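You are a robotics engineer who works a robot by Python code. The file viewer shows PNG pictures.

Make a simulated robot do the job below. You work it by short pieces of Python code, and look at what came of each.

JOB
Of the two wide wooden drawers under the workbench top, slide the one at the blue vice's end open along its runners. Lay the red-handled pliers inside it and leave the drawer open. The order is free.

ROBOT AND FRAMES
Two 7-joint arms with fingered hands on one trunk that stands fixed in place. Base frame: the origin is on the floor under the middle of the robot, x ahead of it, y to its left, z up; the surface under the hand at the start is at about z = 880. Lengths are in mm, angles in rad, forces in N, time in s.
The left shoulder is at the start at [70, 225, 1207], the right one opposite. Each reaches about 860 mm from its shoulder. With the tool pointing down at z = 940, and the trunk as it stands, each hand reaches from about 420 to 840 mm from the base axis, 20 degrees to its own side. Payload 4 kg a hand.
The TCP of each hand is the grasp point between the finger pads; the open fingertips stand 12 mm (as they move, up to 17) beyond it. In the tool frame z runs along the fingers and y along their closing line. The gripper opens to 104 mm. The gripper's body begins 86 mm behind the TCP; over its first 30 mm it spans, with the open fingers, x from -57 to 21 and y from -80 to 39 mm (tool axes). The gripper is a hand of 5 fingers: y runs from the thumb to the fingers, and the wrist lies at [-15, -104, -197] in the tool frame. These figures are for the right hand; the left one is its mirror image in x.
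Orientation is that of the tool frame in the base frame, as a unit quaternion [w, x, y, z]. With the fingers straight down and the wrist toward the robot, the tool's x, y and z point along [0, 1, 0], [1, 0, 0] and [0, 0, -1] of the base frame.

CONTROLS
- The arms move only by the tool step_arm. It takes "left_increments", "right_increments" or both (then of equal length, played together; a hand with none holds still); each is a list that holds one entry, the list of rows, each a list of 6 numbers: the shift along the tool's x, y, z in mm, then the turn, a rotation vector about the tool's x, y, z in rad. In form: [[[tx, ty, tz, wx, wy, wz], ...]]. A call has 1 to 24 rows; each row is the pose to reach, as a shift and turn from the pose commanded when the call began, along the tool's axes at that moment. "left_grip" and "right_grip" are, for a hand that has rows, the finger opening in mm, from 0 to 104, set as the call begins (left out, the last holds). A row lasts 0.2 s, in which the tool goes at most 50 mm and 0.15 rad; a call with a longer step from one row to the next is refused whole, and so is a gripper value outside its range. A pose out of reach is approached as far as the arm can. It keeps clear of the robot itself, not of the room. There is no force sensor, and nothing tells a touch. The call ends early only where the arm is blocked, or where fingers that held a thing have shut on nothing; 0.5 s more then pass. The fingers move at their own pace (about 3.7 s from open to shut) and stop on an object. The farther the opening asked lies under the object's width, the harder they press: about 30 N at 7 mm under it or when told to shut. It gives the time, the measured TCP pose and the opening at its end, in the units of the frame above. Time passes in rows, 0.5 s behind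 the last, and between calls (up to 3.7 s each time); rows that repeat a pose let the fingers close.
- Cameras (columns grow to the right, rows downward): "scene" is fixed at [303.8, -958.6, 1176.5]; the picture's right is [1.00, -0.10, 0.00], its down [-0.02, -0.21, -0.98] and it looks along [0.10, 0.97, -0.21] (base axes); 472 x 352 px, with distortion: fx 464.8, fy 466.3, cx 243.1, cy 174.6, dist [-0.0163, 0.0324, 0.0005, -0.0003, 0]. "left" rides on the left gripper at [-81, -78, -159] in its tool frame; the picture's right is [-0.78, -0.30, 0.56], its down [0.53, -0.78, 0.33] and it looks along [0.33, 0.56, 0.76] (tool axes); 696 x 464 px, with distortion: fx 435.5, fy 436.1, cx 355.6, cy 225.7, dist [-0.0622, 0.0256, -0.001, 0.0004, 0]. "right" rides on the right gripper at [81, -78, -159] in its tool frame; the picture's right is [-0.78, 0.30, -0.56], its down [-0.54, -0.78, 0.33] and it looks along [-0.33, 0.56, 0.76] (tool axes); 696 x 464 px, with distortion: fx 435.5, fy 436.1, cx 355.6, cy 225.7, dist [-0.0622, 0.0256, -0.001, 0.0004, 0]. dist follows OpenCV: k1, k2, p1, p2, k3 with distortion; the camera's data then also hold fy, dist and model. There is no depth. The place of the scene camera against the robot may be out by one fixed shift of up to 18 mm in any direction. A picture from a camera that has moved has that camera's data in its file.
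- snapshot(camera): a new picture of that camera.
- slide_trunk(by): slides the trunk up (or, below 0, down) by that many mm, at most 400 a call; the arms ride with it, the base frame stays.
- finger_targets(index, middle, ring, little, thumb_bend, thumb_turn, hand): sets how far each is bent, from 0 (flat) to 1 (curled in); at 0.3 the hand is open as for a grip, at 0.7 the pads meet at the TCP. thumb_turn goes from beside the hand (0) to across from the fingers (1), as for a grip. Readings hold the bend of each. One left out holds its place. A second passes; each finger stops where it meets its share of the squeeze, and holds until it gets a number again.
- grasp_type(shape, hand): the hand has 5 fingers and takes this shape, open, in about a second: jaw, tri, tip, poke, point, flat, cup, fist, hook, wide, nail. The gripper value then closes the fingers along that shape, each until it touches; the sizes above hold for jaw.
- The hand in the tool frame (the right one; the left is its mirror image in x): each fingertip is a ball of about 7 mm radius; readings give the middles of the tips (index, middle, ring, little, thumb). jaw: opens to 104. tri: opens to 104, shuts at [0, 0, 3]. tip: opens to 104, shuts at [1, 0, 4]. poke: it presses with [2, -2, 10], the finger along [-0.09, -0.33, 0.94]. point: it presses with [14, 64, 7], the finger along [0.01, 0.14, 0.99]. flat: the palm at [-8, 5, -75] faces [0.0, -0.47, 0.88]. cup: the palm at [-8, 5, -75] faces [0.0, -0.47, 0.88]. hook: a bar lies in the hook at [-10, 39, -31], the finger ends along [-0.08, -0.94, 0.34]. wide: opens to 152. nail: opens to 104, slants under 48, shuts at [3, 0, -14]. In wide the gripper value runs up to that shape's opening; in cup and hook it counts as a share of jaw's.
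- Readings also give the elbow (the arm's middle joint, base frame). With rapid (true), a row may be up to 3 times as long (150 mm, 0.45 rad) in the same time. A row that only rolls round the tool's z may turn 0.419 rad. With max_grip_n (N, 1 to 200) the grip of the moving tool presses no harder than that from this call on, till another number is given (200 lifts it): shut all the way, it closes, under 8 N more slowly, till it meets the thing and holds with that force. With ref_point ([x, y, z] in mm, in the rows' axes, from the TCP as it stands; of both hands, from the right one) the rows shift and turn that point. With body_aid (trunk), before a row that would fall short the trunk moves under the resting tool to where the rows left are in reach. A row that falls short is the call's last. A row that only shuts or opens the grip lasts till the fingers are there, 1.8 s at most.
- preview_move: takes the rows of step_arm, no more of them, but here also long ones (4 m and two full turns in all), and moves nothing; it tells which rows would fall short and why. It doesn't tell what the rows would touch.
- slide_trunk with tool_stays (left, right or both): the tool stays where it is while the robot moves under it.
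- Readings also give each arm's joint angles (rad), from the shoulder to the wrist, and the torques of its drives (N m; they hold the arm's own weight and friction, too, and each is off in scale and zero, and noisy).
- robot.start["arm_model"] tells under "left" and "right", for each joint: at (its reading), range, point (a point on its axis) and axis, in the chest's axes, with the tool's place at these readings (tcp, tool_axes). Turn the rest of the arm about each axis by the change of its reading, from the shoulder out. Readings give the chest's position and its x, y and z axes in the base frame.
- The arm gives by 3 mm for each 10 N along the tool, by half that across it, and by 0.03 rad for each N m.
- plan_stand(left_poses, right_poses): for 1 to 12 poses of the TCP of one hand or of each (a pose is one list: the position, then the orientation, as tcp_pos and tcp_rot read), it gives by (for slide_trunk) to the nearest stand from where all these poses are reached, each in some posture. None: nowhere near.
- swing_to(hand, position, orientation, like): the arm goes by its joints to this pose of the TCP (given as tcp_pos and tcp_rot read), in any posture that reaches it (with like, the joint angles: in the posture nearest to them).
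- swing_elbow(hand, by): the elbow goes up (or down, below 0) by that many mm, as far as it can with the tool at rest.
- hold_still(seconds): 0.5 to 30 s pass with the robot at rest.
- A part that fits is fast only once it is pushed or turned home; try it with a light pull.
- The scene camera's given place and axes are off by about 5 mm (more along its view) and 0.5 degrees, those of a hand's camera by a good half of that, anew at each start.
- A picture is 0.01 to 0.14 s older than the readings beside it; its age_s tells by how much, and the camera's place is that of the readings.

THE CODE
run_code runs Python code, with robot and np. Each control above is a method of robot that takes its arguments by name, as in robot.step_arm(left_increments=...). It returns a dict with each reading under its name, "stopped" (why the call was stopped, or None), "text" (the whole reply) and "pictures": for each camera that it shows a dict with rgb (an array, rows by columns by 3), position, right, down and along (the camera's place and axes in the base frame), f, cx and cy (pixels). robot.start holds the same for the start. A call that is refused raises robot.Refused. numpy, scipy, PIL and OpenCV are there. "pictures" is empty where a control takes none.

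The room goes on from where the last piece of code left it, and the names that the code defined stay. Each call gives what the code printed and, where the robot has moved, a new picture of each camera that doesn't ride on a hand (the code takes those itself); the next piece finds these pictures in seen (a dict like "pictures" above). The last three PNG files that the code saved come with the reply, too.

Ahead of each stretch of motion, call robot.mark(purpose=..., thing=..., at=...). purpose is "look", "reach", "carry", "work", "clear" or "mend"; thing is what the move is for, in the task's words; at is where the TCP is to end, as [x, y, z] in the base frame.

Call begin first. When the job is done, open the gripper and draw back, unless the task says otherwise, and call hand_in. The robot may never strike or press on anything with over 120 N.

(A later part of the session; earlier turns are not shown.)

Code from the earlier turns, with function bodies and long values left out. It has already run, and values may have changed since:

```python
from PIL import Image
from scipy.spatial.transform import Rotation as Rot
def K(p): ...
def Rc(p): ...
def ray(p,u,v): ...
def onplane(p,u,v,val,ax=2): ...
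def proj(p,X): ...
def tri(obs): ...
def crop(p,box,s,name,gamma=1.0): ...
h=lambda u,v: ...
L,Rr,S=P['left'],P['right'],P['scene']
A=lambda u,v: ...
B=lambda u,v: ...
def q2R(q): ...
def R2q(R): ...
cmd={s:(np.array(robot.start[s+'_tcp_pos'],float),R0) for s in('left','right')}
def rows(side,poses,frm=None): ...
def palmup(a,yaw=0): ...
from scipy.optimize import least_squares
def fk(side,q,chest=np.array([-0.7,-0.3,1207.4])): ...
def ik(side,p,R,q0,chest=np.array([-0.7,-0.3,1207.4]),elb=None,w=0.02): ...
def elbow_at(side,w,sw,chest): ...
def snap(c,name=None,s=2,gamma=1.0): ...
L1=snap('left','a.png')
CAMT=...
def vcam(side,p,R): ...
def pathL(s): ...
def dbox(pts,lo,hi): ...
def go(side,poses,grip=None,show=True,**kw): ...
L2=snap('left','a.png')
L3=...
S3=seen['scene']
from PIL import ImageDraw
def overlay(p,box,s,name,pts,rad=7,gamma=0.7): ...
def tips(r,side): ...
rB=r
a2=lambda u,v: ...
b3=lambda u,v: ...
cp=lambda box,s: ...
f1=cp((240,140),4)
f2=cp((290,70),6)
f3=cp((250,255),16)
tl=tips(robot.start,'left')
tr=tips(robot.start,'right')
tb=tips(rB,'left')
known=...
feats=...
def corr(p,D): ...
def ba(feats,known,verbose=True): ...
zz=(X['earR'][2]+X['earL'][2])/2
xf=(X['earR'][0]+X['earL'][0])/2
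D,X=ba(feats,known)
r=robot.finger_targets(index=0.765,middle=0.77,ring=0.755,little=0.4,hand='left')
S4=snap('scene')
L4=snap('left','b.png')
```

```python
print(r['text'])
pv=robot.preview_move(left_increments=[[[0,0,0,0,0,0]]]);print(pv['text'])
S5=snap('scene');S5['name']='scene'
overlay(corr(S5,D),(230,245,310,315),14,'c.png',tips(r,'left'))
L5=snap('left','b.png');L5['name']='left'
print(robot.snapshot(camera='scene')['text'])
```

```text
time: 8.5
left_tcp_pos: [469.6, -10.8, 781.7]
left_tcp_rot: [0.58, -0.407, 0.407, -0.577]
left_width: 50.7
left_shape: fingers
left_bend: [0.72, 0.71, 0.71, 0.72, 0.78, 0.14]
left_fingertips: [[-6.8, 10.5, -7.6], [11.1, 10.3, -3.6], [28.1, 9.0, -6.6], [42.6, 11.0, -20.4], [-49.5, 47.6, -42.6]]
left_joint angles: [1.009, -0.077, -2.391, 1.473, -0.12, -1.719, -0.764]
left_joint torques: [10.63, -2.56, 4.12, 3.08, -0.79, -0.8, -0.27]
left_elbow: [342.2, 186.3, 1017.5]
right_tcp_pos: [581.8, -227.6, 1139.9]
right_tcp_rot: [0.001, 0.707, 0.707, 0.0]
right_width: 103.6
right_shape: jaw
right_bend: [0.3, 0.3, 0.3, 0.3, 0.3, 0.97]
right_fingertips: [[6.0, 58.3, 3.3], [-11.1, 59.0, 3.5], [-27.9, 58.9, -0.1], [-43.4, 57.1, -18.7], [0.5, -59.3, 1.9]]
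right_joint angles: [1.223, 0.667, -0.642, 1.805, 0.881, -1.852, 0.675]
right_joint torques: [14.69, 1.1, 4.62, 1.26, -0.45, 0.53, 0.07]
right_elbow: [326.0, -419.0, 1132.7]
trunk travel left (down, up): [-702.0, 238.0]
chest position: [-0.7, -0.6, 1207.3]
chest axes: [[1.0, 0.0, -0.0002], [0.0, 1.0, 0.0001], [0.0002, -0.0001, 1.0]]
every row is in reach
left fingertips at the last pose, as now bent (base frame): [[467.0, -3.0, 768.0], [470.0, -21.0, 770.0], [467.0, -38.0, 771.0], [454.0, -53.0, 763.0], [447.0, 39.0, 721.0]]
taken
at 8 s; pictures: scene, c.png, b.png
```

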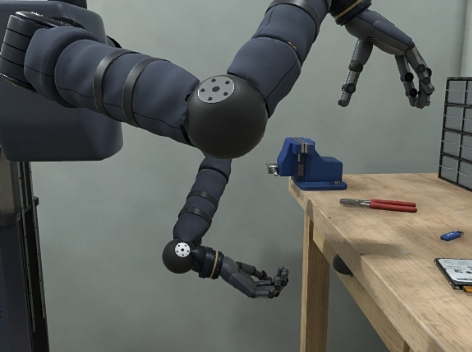

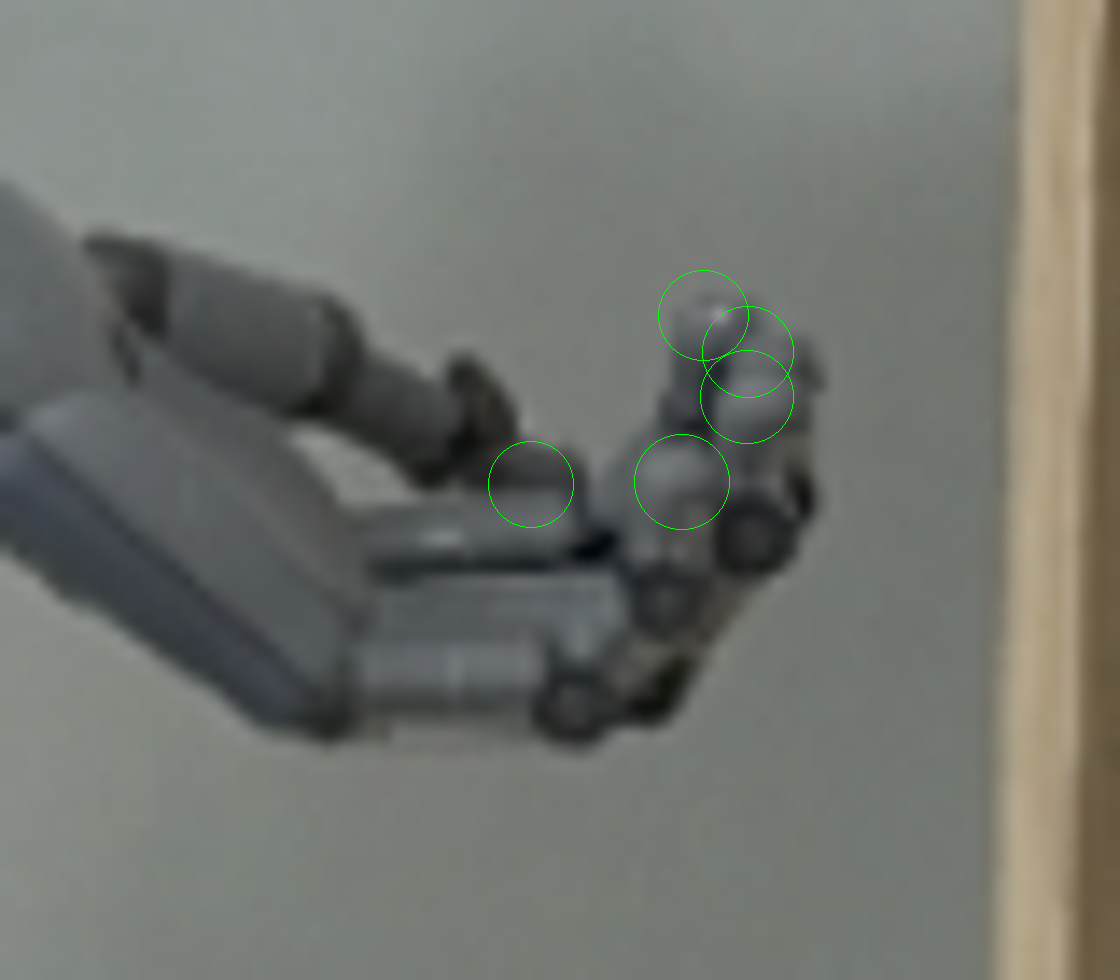

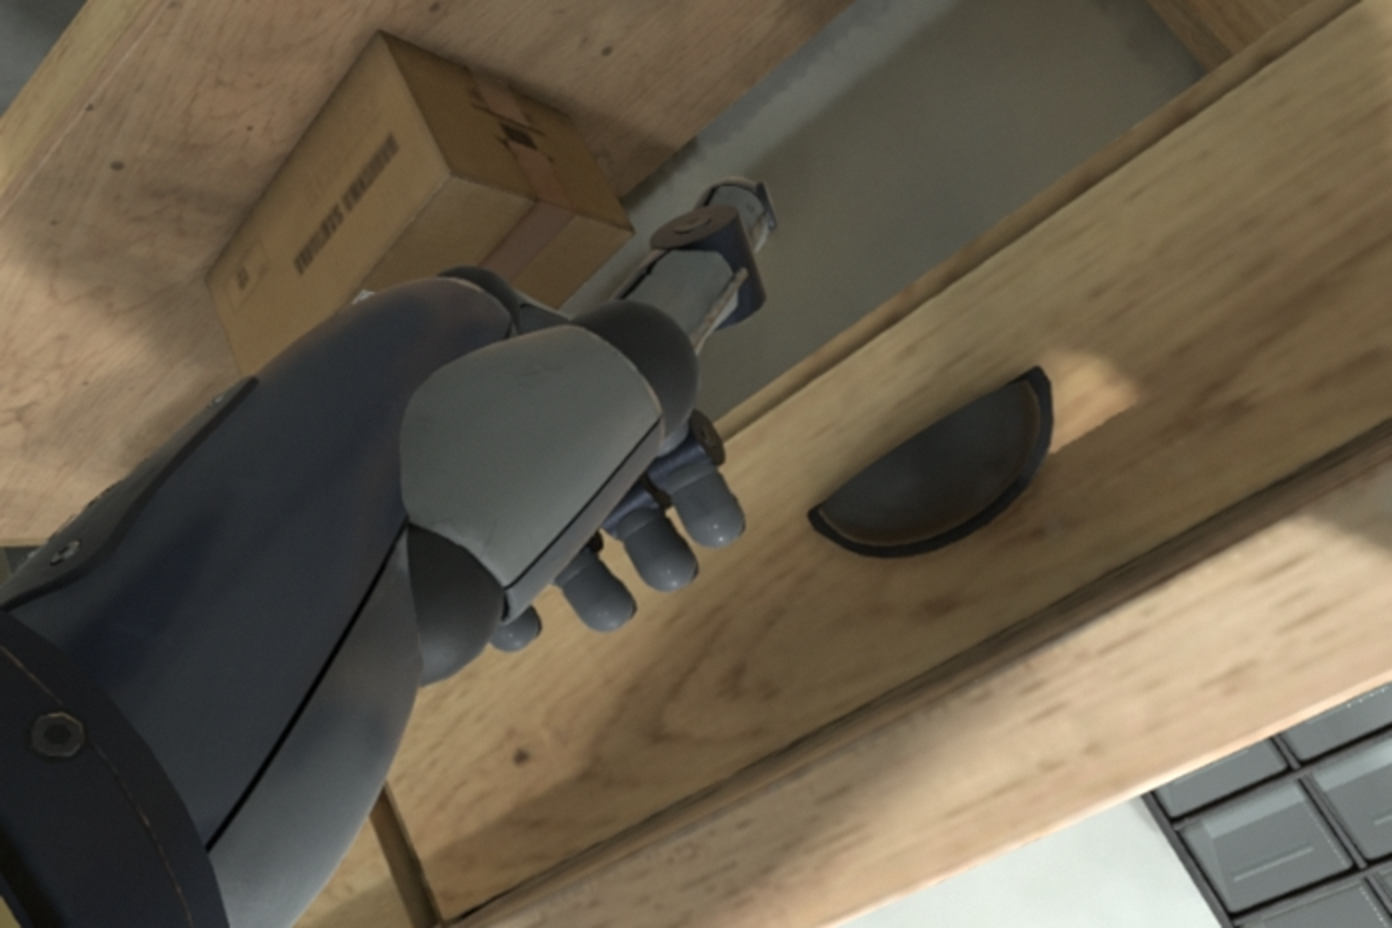

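```python
from scipy.spatial.transform import Slerp
def ease(n):
    t=np.linspace(0,1,n+1)[1:];return 0.25*t+0.75*(t*t*(3-2*t))
def bez(side,ctrl,R1,n,rfrac=1.0):
    p0,Rs=cmd[side];pts=[p0]+[np.array(c,float) for c in ctrl];sl=Slerp([0,1],Rot.concatenate([Rs,R1]));out=[]
    for s in ease(n):
        q=pts
        while len(q)>1:q=[(1-s)*q[i]+s*q[i+1] for i in range(len(q)-1)]
        out.append((q[0],sl(min(1,s/rfrac))))
    return out
mid=np.array([11.1,10.3,-3.6])
RH=Rot.from_euler('x',13,degrees=True)*palmup(20)
tgt=np.array([610,19,734.])-RH.apply(mid)
robot.mark(purpose='reach',thing="handle of the drawer at the blue vice's end",at=tgt.round().tolist())
r=go('left',bez('left',[tgt-[75,0,0],tgt-[40,0,0],tgt],RH,8,0.8))
rU=r
S6=snap('scene');S6['name']='scene'
overlay(corr(S6,D),(300,240,370,310),14,'c.png',tips(r,'left'),gamma=0.55)
L6=snap('left','a.png');L6['name']='left'
overlay(corr(L6,D),(200,180,460,400),5,'b.png',list(tips(r,'left')),gamma=0.55)
print(proj(corr(L6,D),[X['earL'],X['earR']]))
```

```text
t 10.6 stopped None pos [601.1  27.4 744. ] err [-8.76   0.039 -3.127] rot err [-0.004  0.006  0.002] width 65.5
 q [0.866, 0.037, -2.07, 1.011, -0.356, -1.264, -1.112] tau [21.29, -1.9, 6.41, -0.37, -2.12, -0.61, -0.64] elbow [315.0, 218.5, 983.8] chest [-1.4, 0.7, 1207.1]
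 bend [0.79, 0.77, 0.75, 0.46, 0.78, 0.14] tips [[586.2, 30.6, 753.2], [590.5, 17.3, 744.1], [590.9, 2.2, 738.0], [602.5, -9.8, 693.7], [576.9, 88.7, 697.2]]
[[452.723 231.272]
 [311.432 373.011]]
at 11 s; pictures: scene, c.png, a.png, b.png
```

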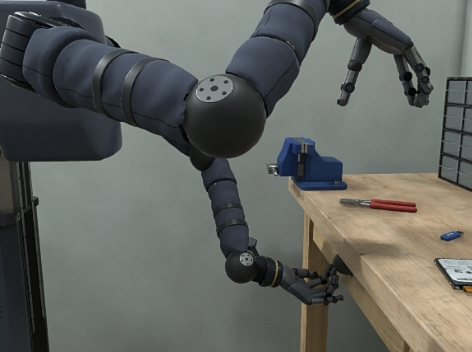

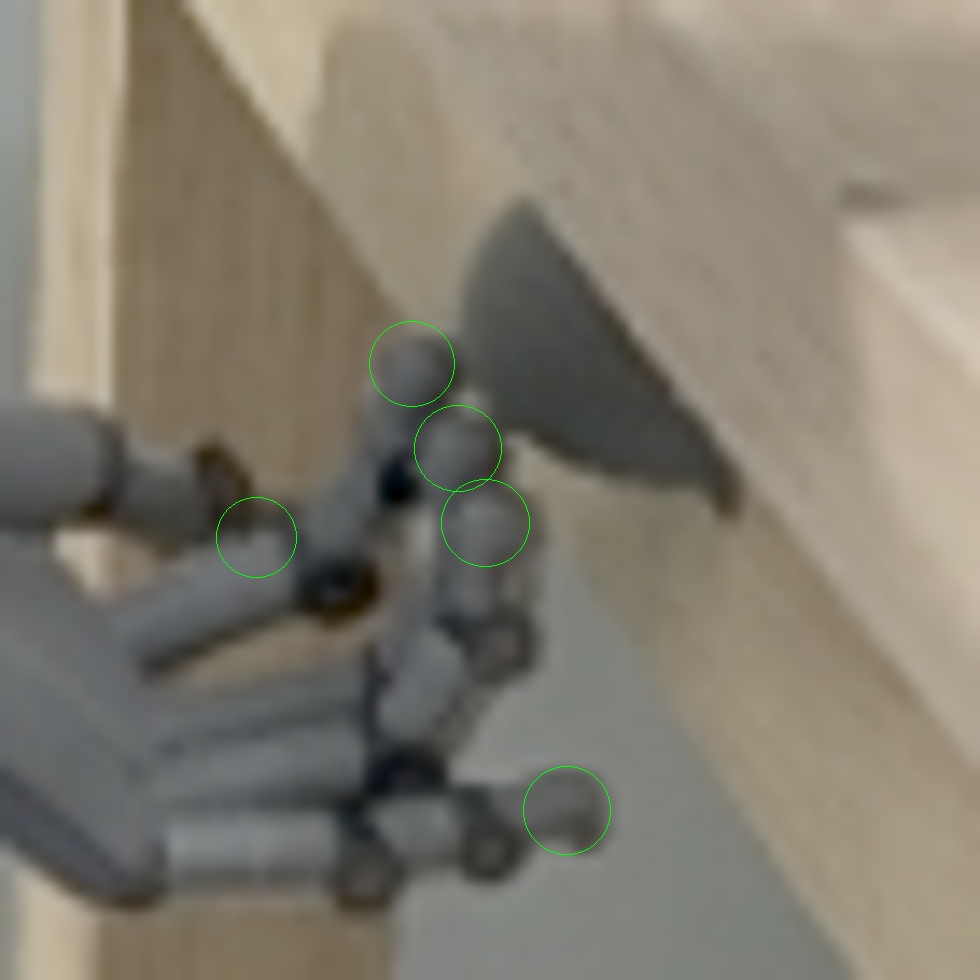

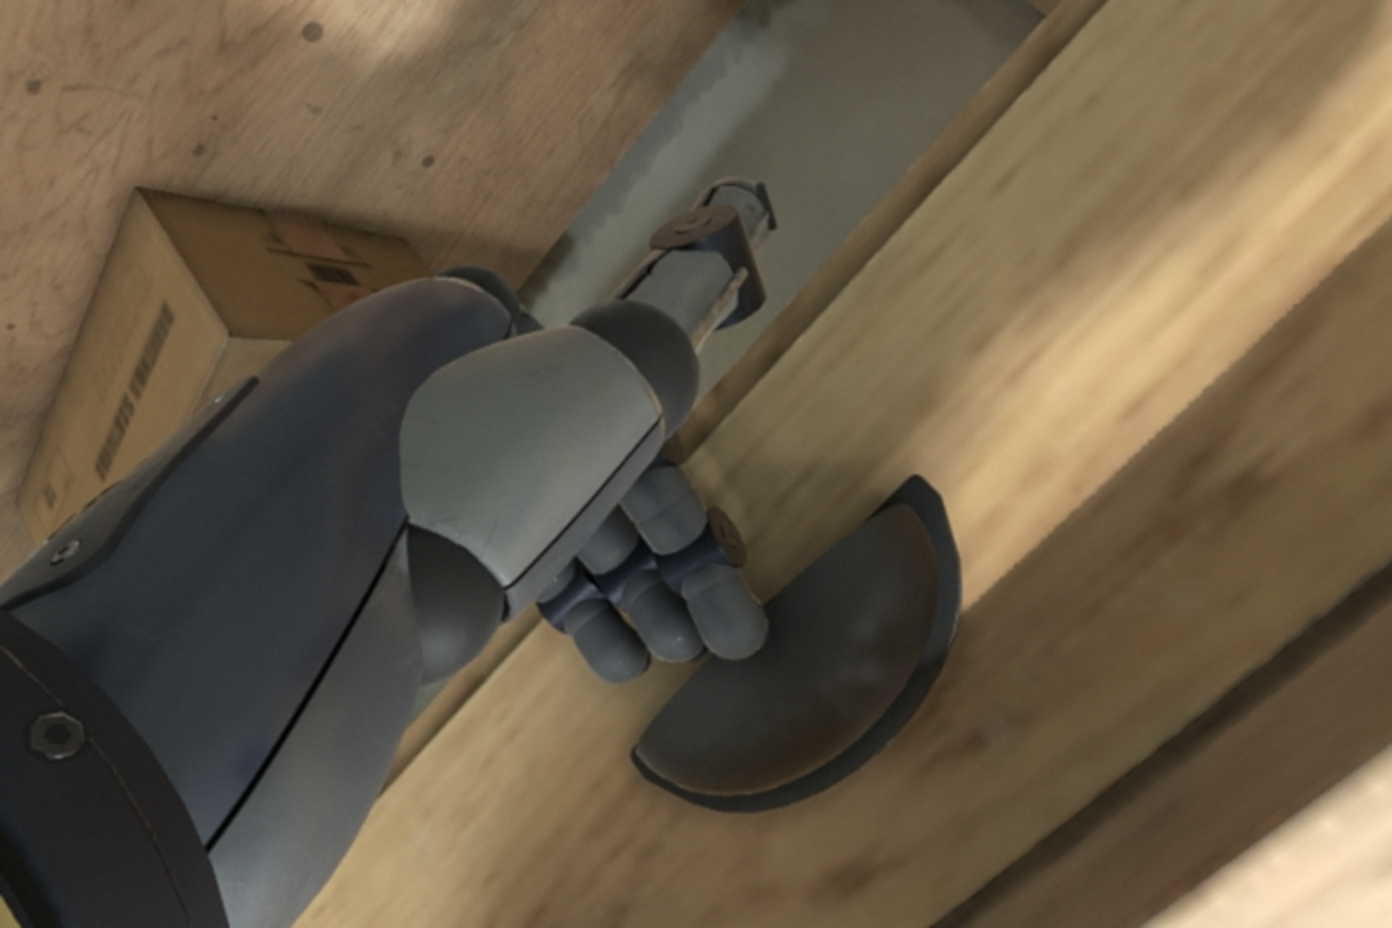

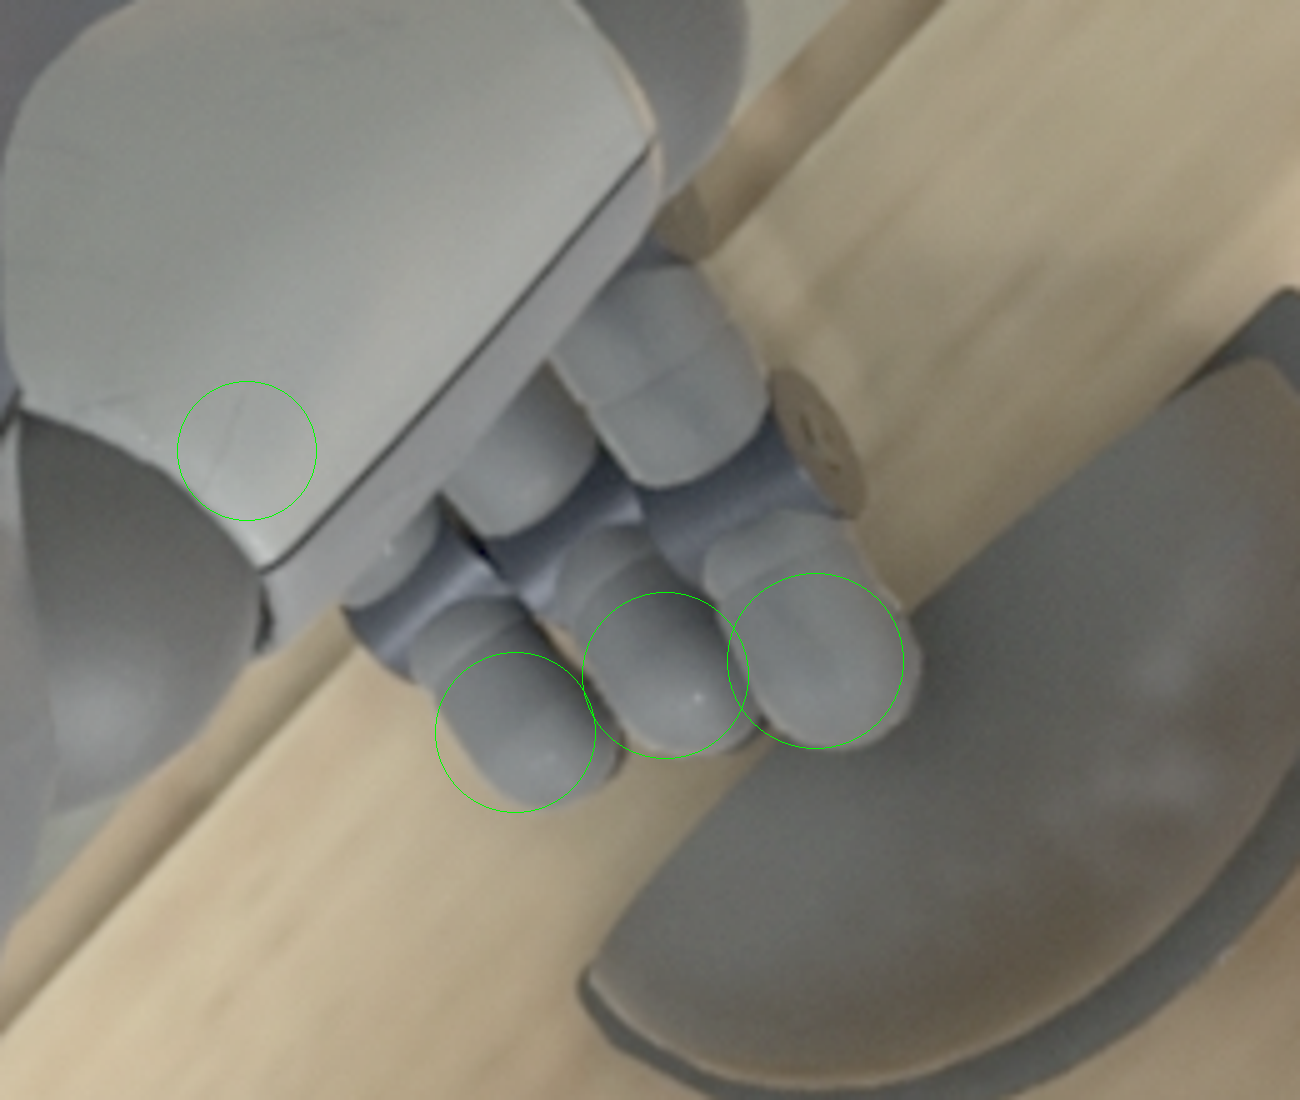

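```python
print(r['left_fingertips'])
RH=palmup(10,-6)
ringT=np.array(r['left_fingertips'][2])
tgt=np.array([592,6,733.])-RH.apply(ringT)
robot.mark(purpose='mend',thing="handle of the drawer at the blue vice's end",at=tgt.round().tolist())
p0=cmd['left'][0]
r=go('left',bez('left',[p0+[-20,0,-3],tgt+[-6,0,2],tgt],RH,5))
rV=r
print(r['left_fingertips'])
S7=snap('scene');S7['name']='scene'
overlay(corr(S7,D),(300,240,370,310),14,'c.png',tips(r,'left'),gamma=0.55)
L7=snap('left');L7['name']='left'
overlay(corr(L7,D),(240,200,520,440),5,'b.png',list(tips(r,'left')),gamma=0.55)
crop(L6,(240,200,520,440),5,'a.png',0.55)
```

```text
[[-5.2, -12.8, -11.2], [9.8, -5.8, -9.2], [25.9, -3.1, -9.7], [47.4, 38.9, -12.4], [-49.5, 47.6, -42.6]]
t 12.0 stopped None pos [603.9  30.  731.7] err [-0.843 -0.703  0.069] rot err [ 0.    -0.003 -0.001] width 63.0
 q [0.925, 0.176, -2.019, 1.201, -0.318, -1.052, -1.026] tau [13.54, -0.81, 4.75, 2.99, -0.82, -0.56, -0.3] elbow [325.7, 265.5, 1004.6] chest [0.2, 0.7, 1206.2]
 bend [0.76, 0.77, 0.75, 0.4, 0.78, 0.14] tips [[599.3, 37.2, 736.2], [592.8, 21.3, 735.8], [591.1, 5.3, 733.0], [593.2, -16.4, 684.2], [575.8, 82.8, 677.3]]
[[-6.7, -5.4, -4.5], [9.8, -5.8, -9.2], [25.9, -3.1, -9.7], [47.3, 45.7, -14.0], [-49.5, 47.6, -42.6]]
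at 12 s; pictures: scene, c.png, b.png, a.png
```

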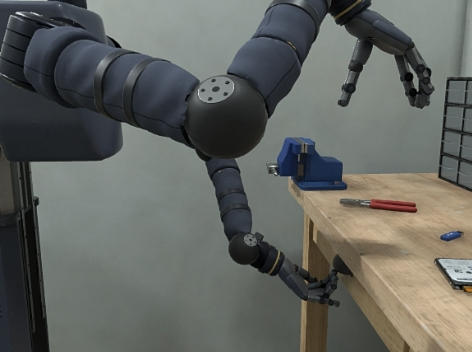

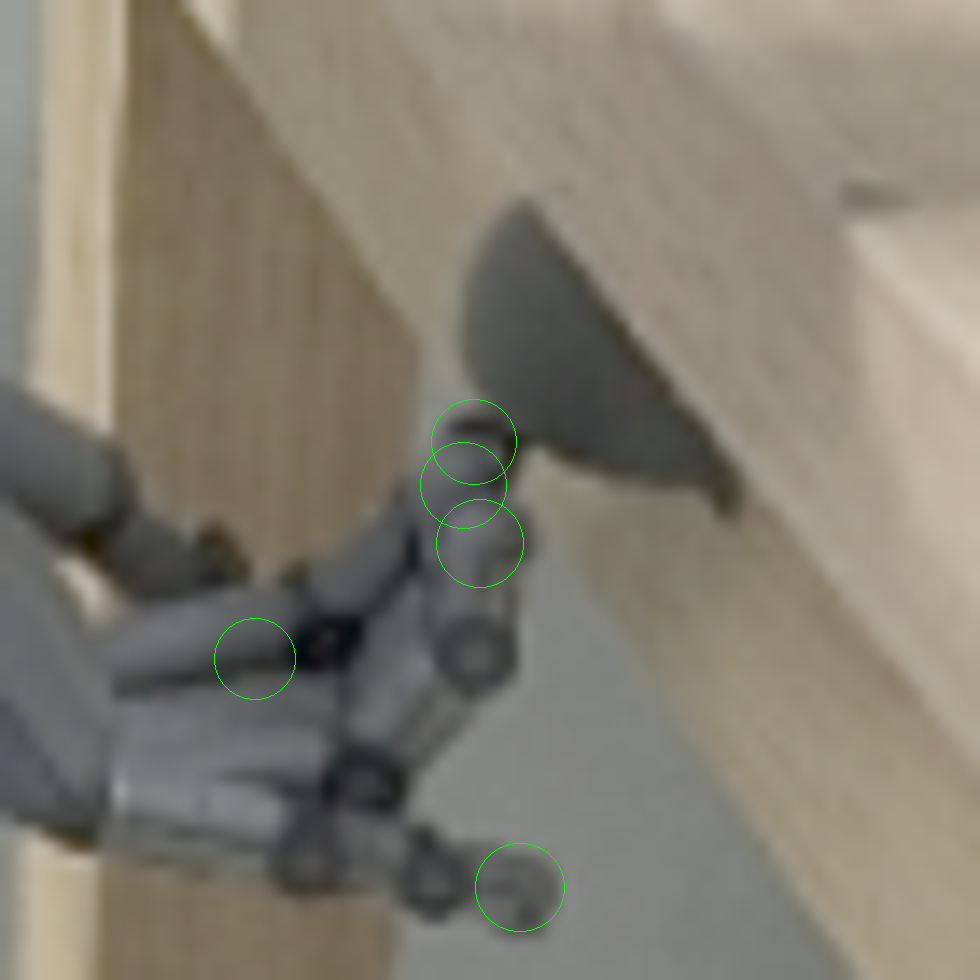

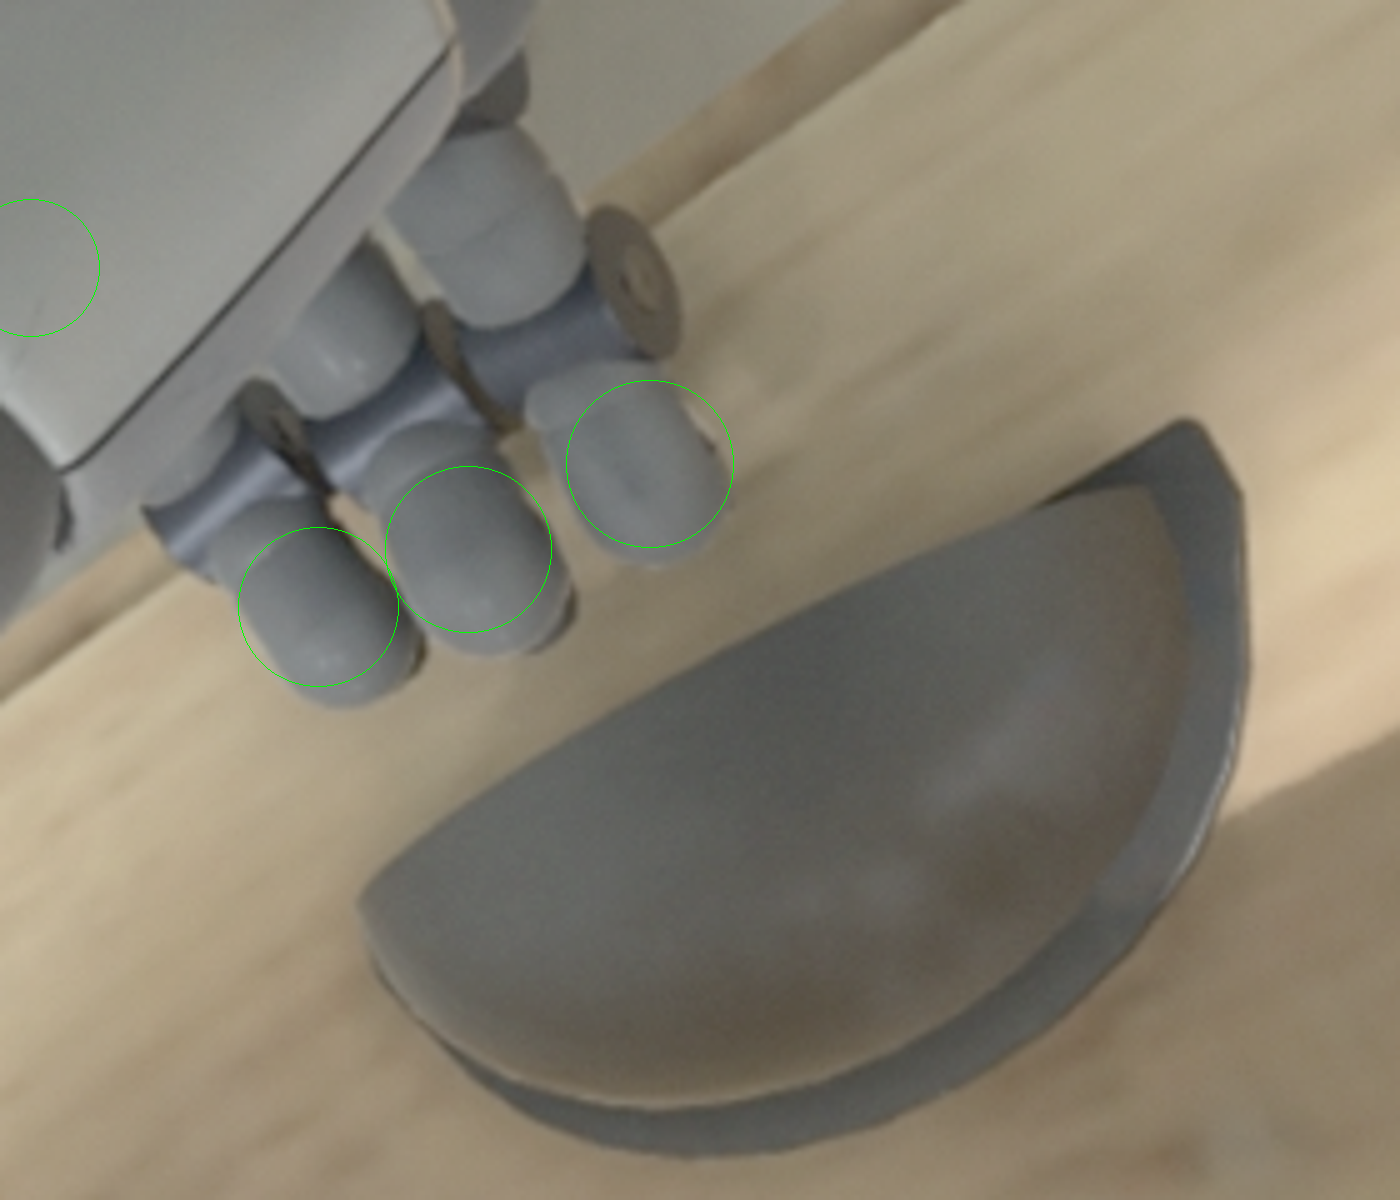

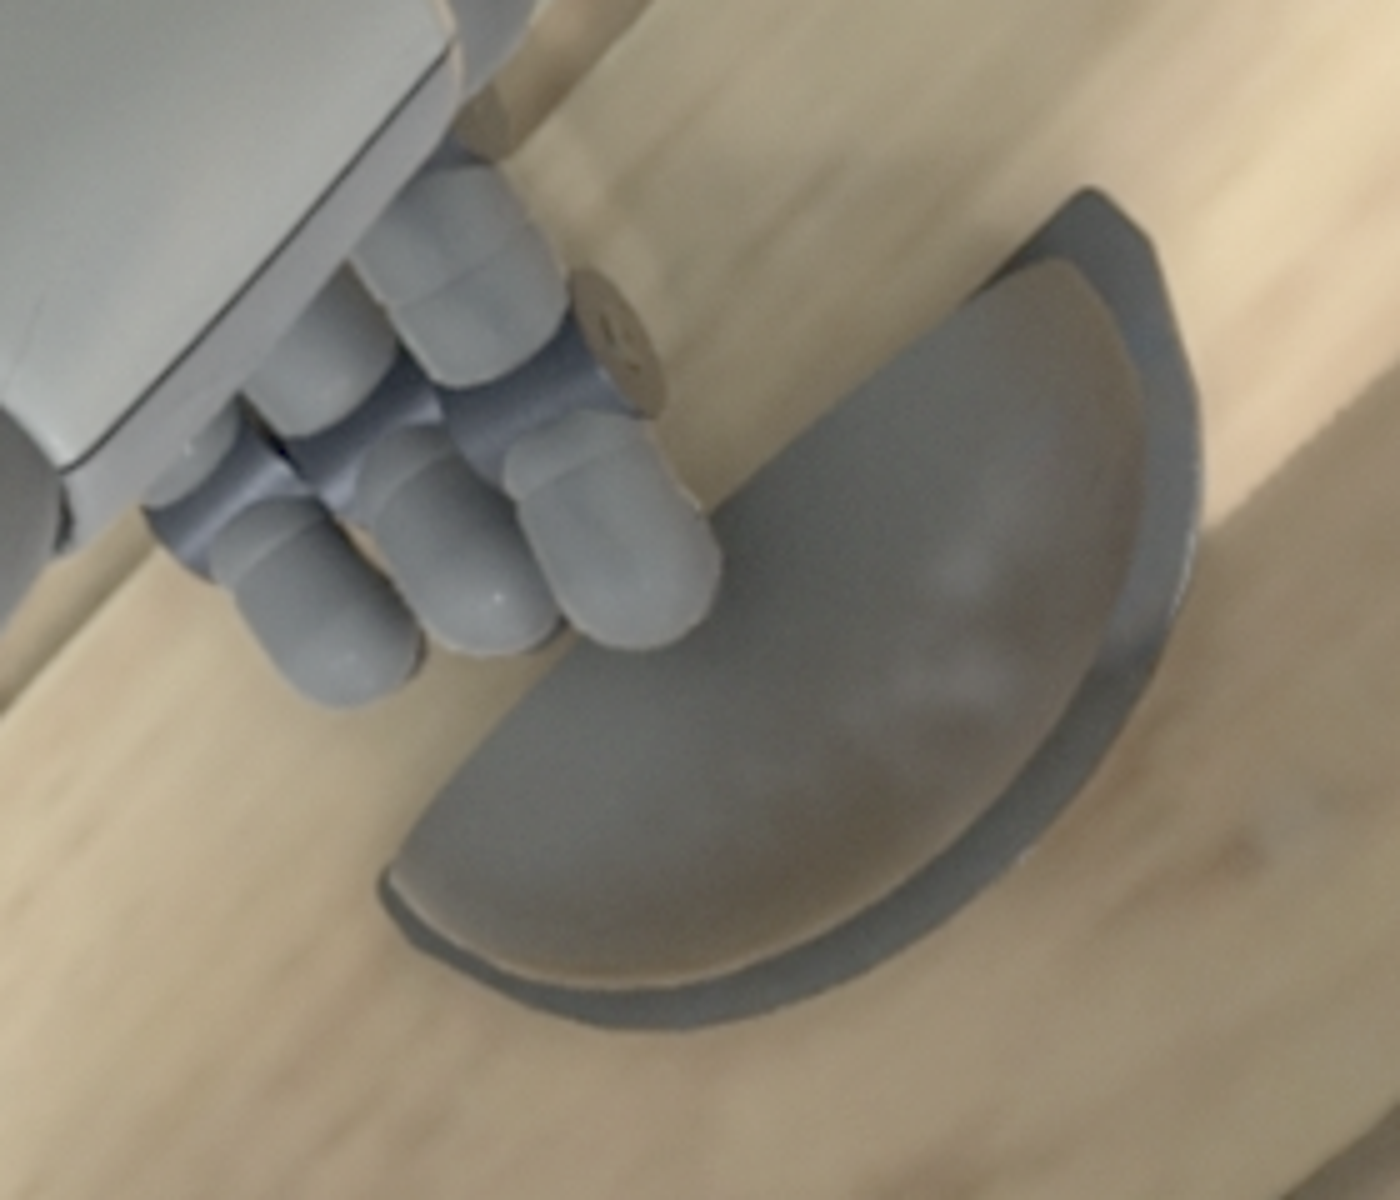

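```python
g=cp((240,200),5)
tv=tips(rV,'left');tu=tips(rU,'left')
known+= [(L7,g(656,490),tv[0],1.5),(L7,g(490,572),tv[1],1.5),(L7,g(340,628),tv[2],1.5),(L6,g(635,565),tu[0],1.5)]
feats['earL']=[(L2,a2(1140,473)),(L3,b3(1112,100)),(L6,g(1090,182)),(L7,g(1192,413))]
feats['earR']=[(L2,a2(126,166)),(L3,b3(76,773)),(S,B(580,668)),(L6,g(374,880))]
feats['earL2']=[(L2,a2(1122,545)),(L3,b3(1168,182)),(L6,g(1153,243)),(L7,g(1243,495))]
feats['spot']=[(L3,b3(1112,850)),(L6,g(1235,857))]
D,X=ba(feats,known)
zz=(X['earR'][2]+X['earL'][2])/2
print([onplane(corr(L2,D),*a2(*uv),zz).round(1).tolist() for uv in[(130,168),(175,178),(300,136),(400,142),(500,158),(600,183),(700,216),(800,255),(900,303),(1070,452),(1138,475)]])
print([onplane(corr(L7,D),*g(*uv),zz).round(1).tolist() for uv in[(360,900),(450,818),(600,717),(800,610),(1000,520)]])
print([onplane(corr(S,D),*B(*uv),zz).round(1).tolist() for uv in[(235,450),(275,535),(350,590),(450,618),(545,625),(575,665)]])
```

```text
{'left': array([-0.976,  4.875,  0.158,  0.001,  0.001,  0.003]), 'right': array([-0.908, -4.662, -1.766,  0.002, -0.003, -0.001]), 'scene': array([-4.291, -0.662, 13.934,  0.002, -0.009, -0.001])}
known res [ 1.3  1.2  1.5  0.3  1.2  1.4  1.7  0.9  0.3  0.3  1.   1.  -0.2  0.1
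 -0.2  0.7  0.5 -0.2  0.3  0.1 -0.6 -0.1  0.1 -0.  -0.1 -0.2  0.2 -0.3
  0.1  0.   0.4 -2.8 -1.6 -2.2 -1.6 -2.  -1.3  0.2]
earR [620.1 -27.3 750.9] [[-0.4, -0.0], [1.7, 0.8], [-0.1, 0.1], [-0.5, -0.5]]
earL [617.3  74.4 751.6] [[-0.4, -0.7], [2.7, 1.2], [-1.5, -0.4], [0.5, 0.1]]
knot [ 628.  -208.4  772.8] [[-0.3, -0.3], [0.6, -0.1]]
corner [622.3 334.8 708. ] [[-0.0, 0.1], [-0.1, 0.3]]
pltip [624.9 100.7 889.6] [[-0.6, -0.3], [-0.4, 0.2], [-0.5, -1.3]]
org [1011.2  368.   879.3] [[-0.4, -0.3], [-0.2, 0.3], [-0.1, -0.7]]
ball [495.  245.3 926.1] [[0.1, 0.1], [0.1, -0.0], [0.6, 0.5]]
h1 [787.8  57.1 884.7] [[-0.1, -0.4], [-0.2, 0.1], [-0.1, 0.6]]
h2 [772.1  18.3 885.6] [[0.0, -0.0], [-0.1, 0.0]]
earL2 [617.5  74.6 759.3] [[-0.4, -0.6], [3.0, 0.9], [-1.4, -0.5], [0.4, 0.2]]
spot [613.2  44.3 801.2] [[4.4, 0.8], [-0.7, -0.2]]
[[619.4, -26.4, 751.3], [618.8, -21.9, 751.3], [604.0, -9.0, 751.3], [599.7, 0.7, 751.3], [597.3, 10.1, 751.3], [596.3, 19.5, 751.3], [596.8, 29.0, 751.3], [598.2, 38.6, 751.3], [601.2, 48.5, 751.3], [619.2, 67.9, 751.3], [619.5, 74.9, 751.3]]
[[615.3, -23.7, 751.3], [604.1, -0.6, 751.3], [600.4, 21.2, 751.3], [605.0, 40.6, 751.3], [615.5, 55.9, 751.3]]
[[597.3, 41.5, 751.3], [594.8, 14.6, 751.3], [599.3, -2.7, 751.3], [609.0, -11.9, 751.3], [620.0, -15.0, 751.3], [619.9, -26.7, 751.3]]
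at 12 s; pictures: none, as the robot has not moved
```

```python
def ba2(feats,known):
    names=list(feats);X0=[tri([(p,*uv) for p,uv in feats[n]])[0] for n in names]
    pics=[]
    for n in names:
        for p,_ in feats[n]:
            if p['name']!='scene' and not any(p is q for q in pics):pics.append(p)
    sg=np.array([3]*3+[.004]*3+[3]*3+[.004]*3+[11]*3+[.007]*3+([.6]*3+[.003]*3)*len(pics));N=len(sg)
    def cam(p,x):
        D={'left':x[:6],'right':x[6:12],'scene':x[12:18]};q=corr(p,D)
        for i,pp in enumerate(pics):
            if pp is p:
                d=x[18+6*i:24+6*i];dR=Rot.from_rotvec(d[3:]);tcp=p['position']-Rc(p)@CAMT[p['name']]['R'].T@CAMT[p['name']]['pos']
                q['position']=tcp+d[:3]+dR.apply(q['position']-tcp)
                for k in('right','down','along'):q[k]=dR.apply(q[k])
        return q
    def f(x):
        D={'left':x[:6],'right':x[6:12],'scene':x[12:18]};e=[x[:N]/sg]
        for p,uv,X_,s in known:e.append((proj(corr(p,D),X_)[0]-uv)/(s*1.3))
        for i,n in enumerate(names):
            for p,uv in feats[n]:e.append((proj(cam(p,x),x[N+3*i:N+3+3*i])[0]-uv)/0.6)
        return np.concatenate(e)
    s=least_squares(f,np.concatenate([np.zeros(N),*X0]),loss='soft_l1',f_scale=2,x_scale=np.concatenate([sg,np.ones(3*len(names))*3]))
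    x=s.x;D={'left':x[:6],'right':x[6:12],'scene':x[12:18]};print(D)
    for i,n in enumerate(names):print(n,x[N+3*i:N+3+3*i].round(1),[(proj(cam(p,x),x[N+3*i:N+3+3*i])[0]-uv).round(1).tolist() for p,uv in feats[n]])
    return D,{n:x[N+3*i:N+3+3*i] for i,n in enumerate(names)},(lambda p:cam(p,x))
D,X,cam=ba2(feats,known)
zz=(X['earR'][2]+X['earL'][2])/2
print([onplane(cam(L2),*a2(*uv),zz).round(1).tolist() for uv in[(130,168),(175,178),(300,136),(400,142),(500,158),(600,183),(700,216),(800,255),(900,303),(1070,452),(1138,475)]])
robot.mark(purpose='reach',thing="handle of the drawer at the blue vice's end",at=[623,33,756])
r=robot.finger_targets(index=0.79,little=0.25,hand='left')
print(r['left_bend'],r['left_fingertips']);print(tips(r,'left'))
```

```text
{'left': array([-1.161,  4.62 ,  1.299, -0.   ,  0.002,  0.001]), 'right': array([-1.103, -4.533, -1.917,  0.003, -0.002,  0.   ]), 'scene': array([-6.746, -2.322, 14.318, -0.   , -0.006, -0.   ])}
earR [620.7 -27.6 750.5] [[0.1, 0.0], [-0.2, -0.2], [-0.0, 0.1], [0.2, 0.2]]
earL [618.8  74.  750.9] [[-0.1, -0.2], [0.1, 0.1], [-0.0, -0.0], [0.1, -0.0]]
knot [ 627.6 -207.6  773.7] [[0.2, 0.1], [-0.3, 0.1]]
corner [623.4 334.3 706.5] [[-0.0, 0.2], [-0.2, 0.5]]
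pltip [626.6 100.7 888.7] [[-0.3, -0.3], [-0.2, 0.1], [-0.2, -1.1]]
org [1014.5  369.3  877.1] [[-0.0, -0.3], [-0.0, 0.0], [-0.0, -0.5]]
ball [496.2 245.1 925.2] [[0.1, 0.1], [0.1, -0.1], [0.7, 0.6]]
h1 [789.1  57.9 884.5] [[-0.0, -0.2], [-0.1, -0.0], [-0.1, 0.3]]
h2 [773.5  19.3 884.7] [[0.0, -0.0], [-0.1, 0.0]]
earL2 [619.4  74.1 758.5] [[-0.3, -0.1], [0.3, -0.2], [-0.0, -0.0], [0.0, 0.0]]
spot [619.   42.5 800.7] [[0.6, 0.4], [-0.4, -0.1]]
[[620.6, -27.2, 750.7], [619.9, -22.7, 750.7], [605.1, -9.7, 750.7], [600.8, -0.1, 750.7], [598.3, 9.3, 750.7], [597.3, 18.8, 750.7], [597.7, 28.2, 750.7], [599.1, 37.9, 750.7], [602.0, 47.8, 750.7], [619.8, 67.1, 750.7], [620.1, 74.1, 750.7]]
[0.79, 0.77, 0.75, 0.25, 0.78, 0.14] [[-4.5, -11.2, -12.2], [9.8, -5.8, -9.2], [25.9, -3.1, -9.7], [48.1, 58.7, -20.6], [-49.5, 47.6, -42.6]]
[[590.146  35.925 740.555]
 [592.538  21.304 735.742]
 [590.837   5.301 732.957]
 [588.82  -16.655 670.149]
 [575.576  82.87  677.384]]
at 13 s; pictures: scene
```

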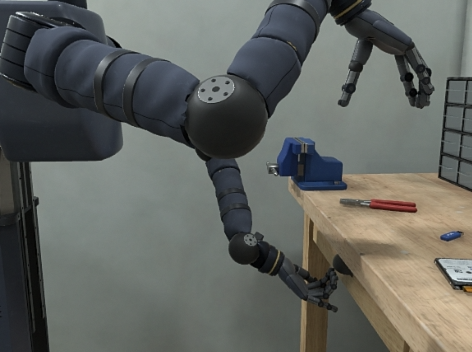

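```python
mid=np.array([9.8,-5.8,-9.2])
RH2=Rot.from_euler('x',-10,degrees=True)*palmup(12,-6)
sl=Slerp([0,1],Rot.concatenate([cmd['left'][1],RH2]))
way=[((598,22,735),.45),((606,22,735),.9),((611.5,22.5,738),1),((612.7,22.5,745),1),((612.7,22.5,754),1),((612.7,22.5,762),1)]
poses=[(np.array(p)-sl(s).apply(mid),sl(s)) for p,s in way]
pv=robot.preview_move(left_increments=[rows('left',poses+[(poses[-1][0]-[d,0,0],RH2) for d in range(30,331,30)])]);print(pv['text'])
robot.mark(purpose='reach',thing="handle of the drawer at the blue vice's end",at=poses[-1][0].round().tolist())
r=go('left',poses)
rW=r
S8=snap('scene');S8['name']='scene'
overlay(corr(S8,D),(300,240,370,310),14,'c.png',tips(r,'left'),gamma=0.55)
L8=snap('left');L8['name']='left'
overlay(corr(L8,D),(200,180,480,420),5,'b.png',list(tips(r,'left')),gamma=0.55)
```

```text
every row is in reach
left fingertips at the last pose, as now bent (base frame): [[280.0, 37.0, 765.0], [283.0, 22.0, 763.0], [281.0, 6.0, 763.0], [280.0, -27.0, 705.0], [268.0, 72.0, 694.0]]
t 14.5 stopped None pos [622.9  29.8 756.7] err [-0.973 -0.595 -0.089] rot err [ 0.003  0.006 -0.005] width 64.6
 q [0.951, 0.216, -1.984, 1.229, -0.405, -0.986, -0.857] tau [16.85, -1.13, 6.58, 2.39, -1.62, -1.24, -0.2] elbow [328.0, 278.4, 1008.8] chest [0.6, 0.7, 1206.7]
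 bend [0.79, 0.77, 0.75, 0.25, 0.78, 0.14] tips [[609.8, 36.8, 763.3], [612.1, 21.7, 761.3], [610.0, 5.7, 762.0], [609.4, -27.0, 704.0], [596.3, 72.2, 693.3]]
at 14 s; pictures: scene, c.png, b.png
```

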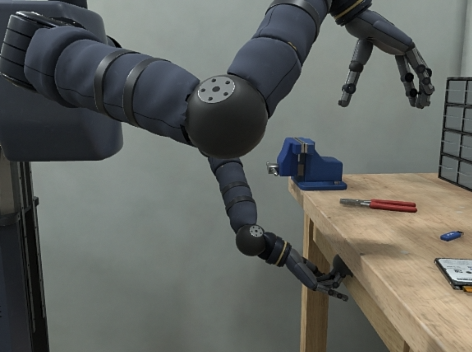

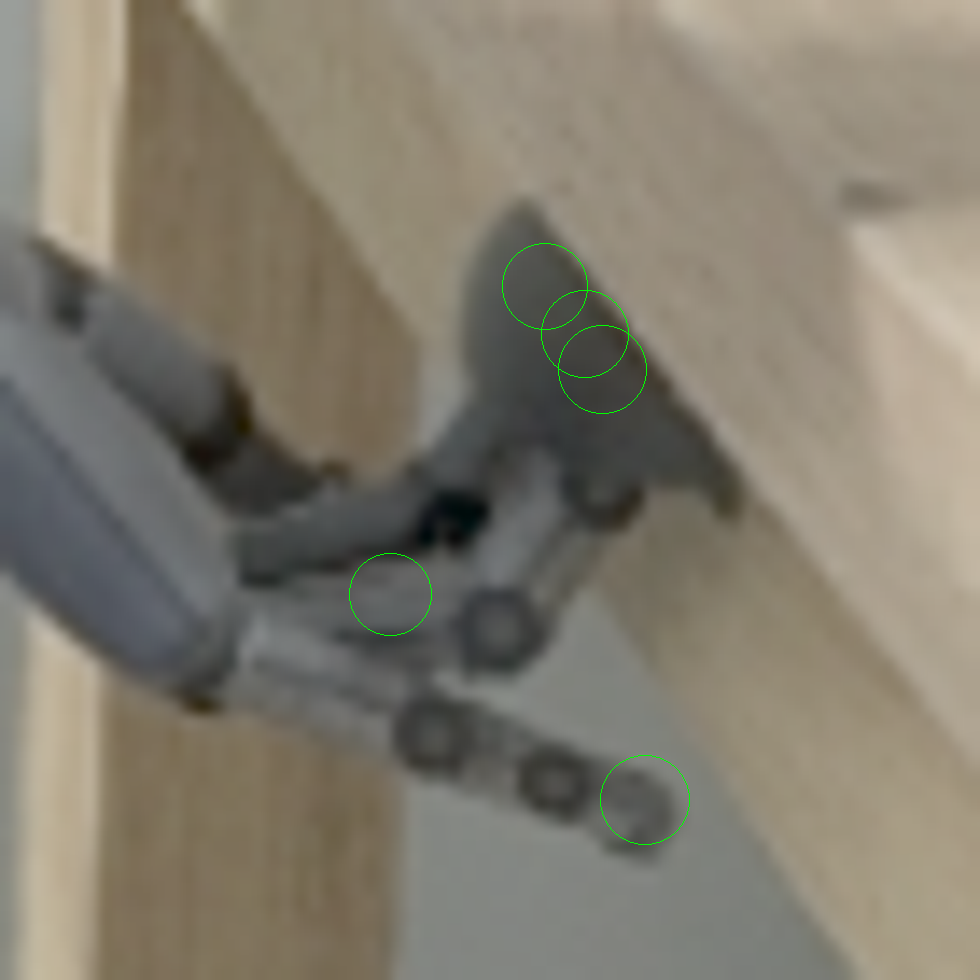

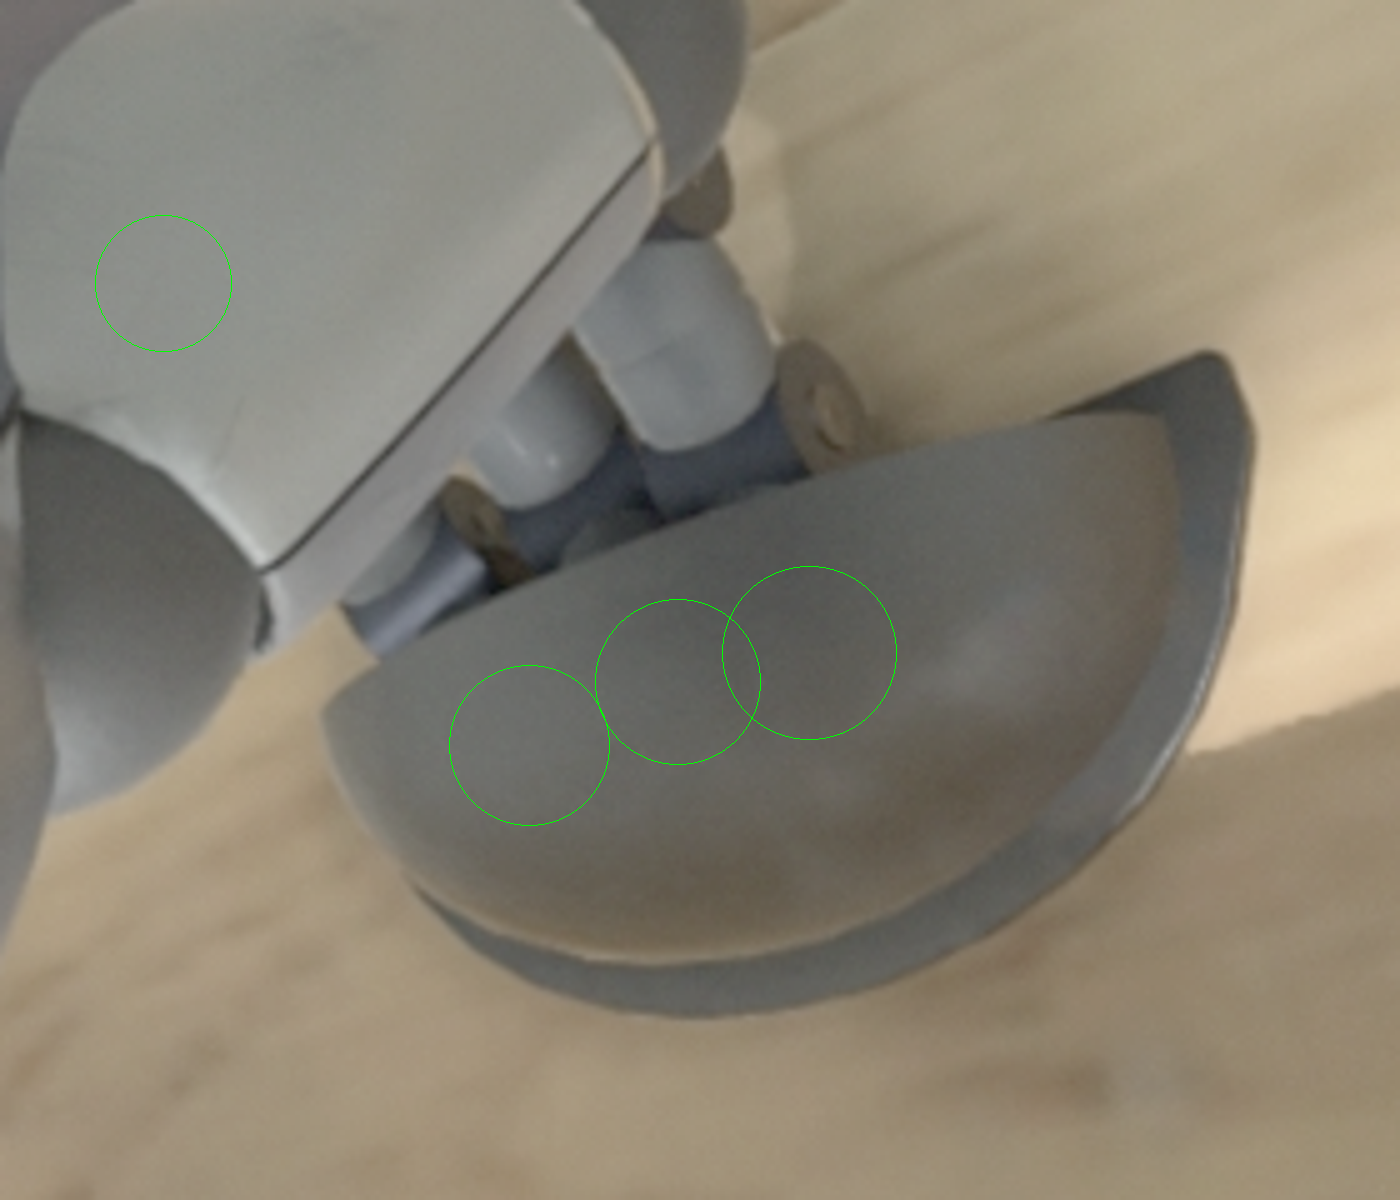

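```python
pH=cmd['left'][0].copy()
robot.mark(purpose='work',thing="drawer at the blue vice's end",at=(pH-[250,0,0]).round().tolist())
r=go('left',[(pH-[d,0,0],RH2) for d in(3,8,15,23,30)])
L9=snap('left');L9['name']='left'
overlay(corr(L9,D),(200,180,480,420),4,'b.png',list(tips(r,'left')),gamma=0.55)
```

```text
t 16.0 stopped None pos [599.2  31.7 757.9] err [5.327 1.305 1.111] rot err [-0.002 -0.001 -0.001] width 65.1
 q [0.932, 0.248, -1.984, 1.321, -0.424, -1.063, -0.869] tau [10.62, -2.39, 3.96, 5.33, -1.08, -0.63, -0.25] elbow [326.6, 290.7, 1008.0] chest [3.1, -0.4, 1207.2]
 bend [0.79, 0.77, 0.76, 0.25, 0.78, 0.14] tips [[584.7, 38.5, 765.0], [586.6, 23.5, 764.6], [585.4, 9.9, 765.0], [586.3, -25.4, 705.4], [572.9, 73.7, 694.1]]
at 16 s; pictures: scene, b.png
```

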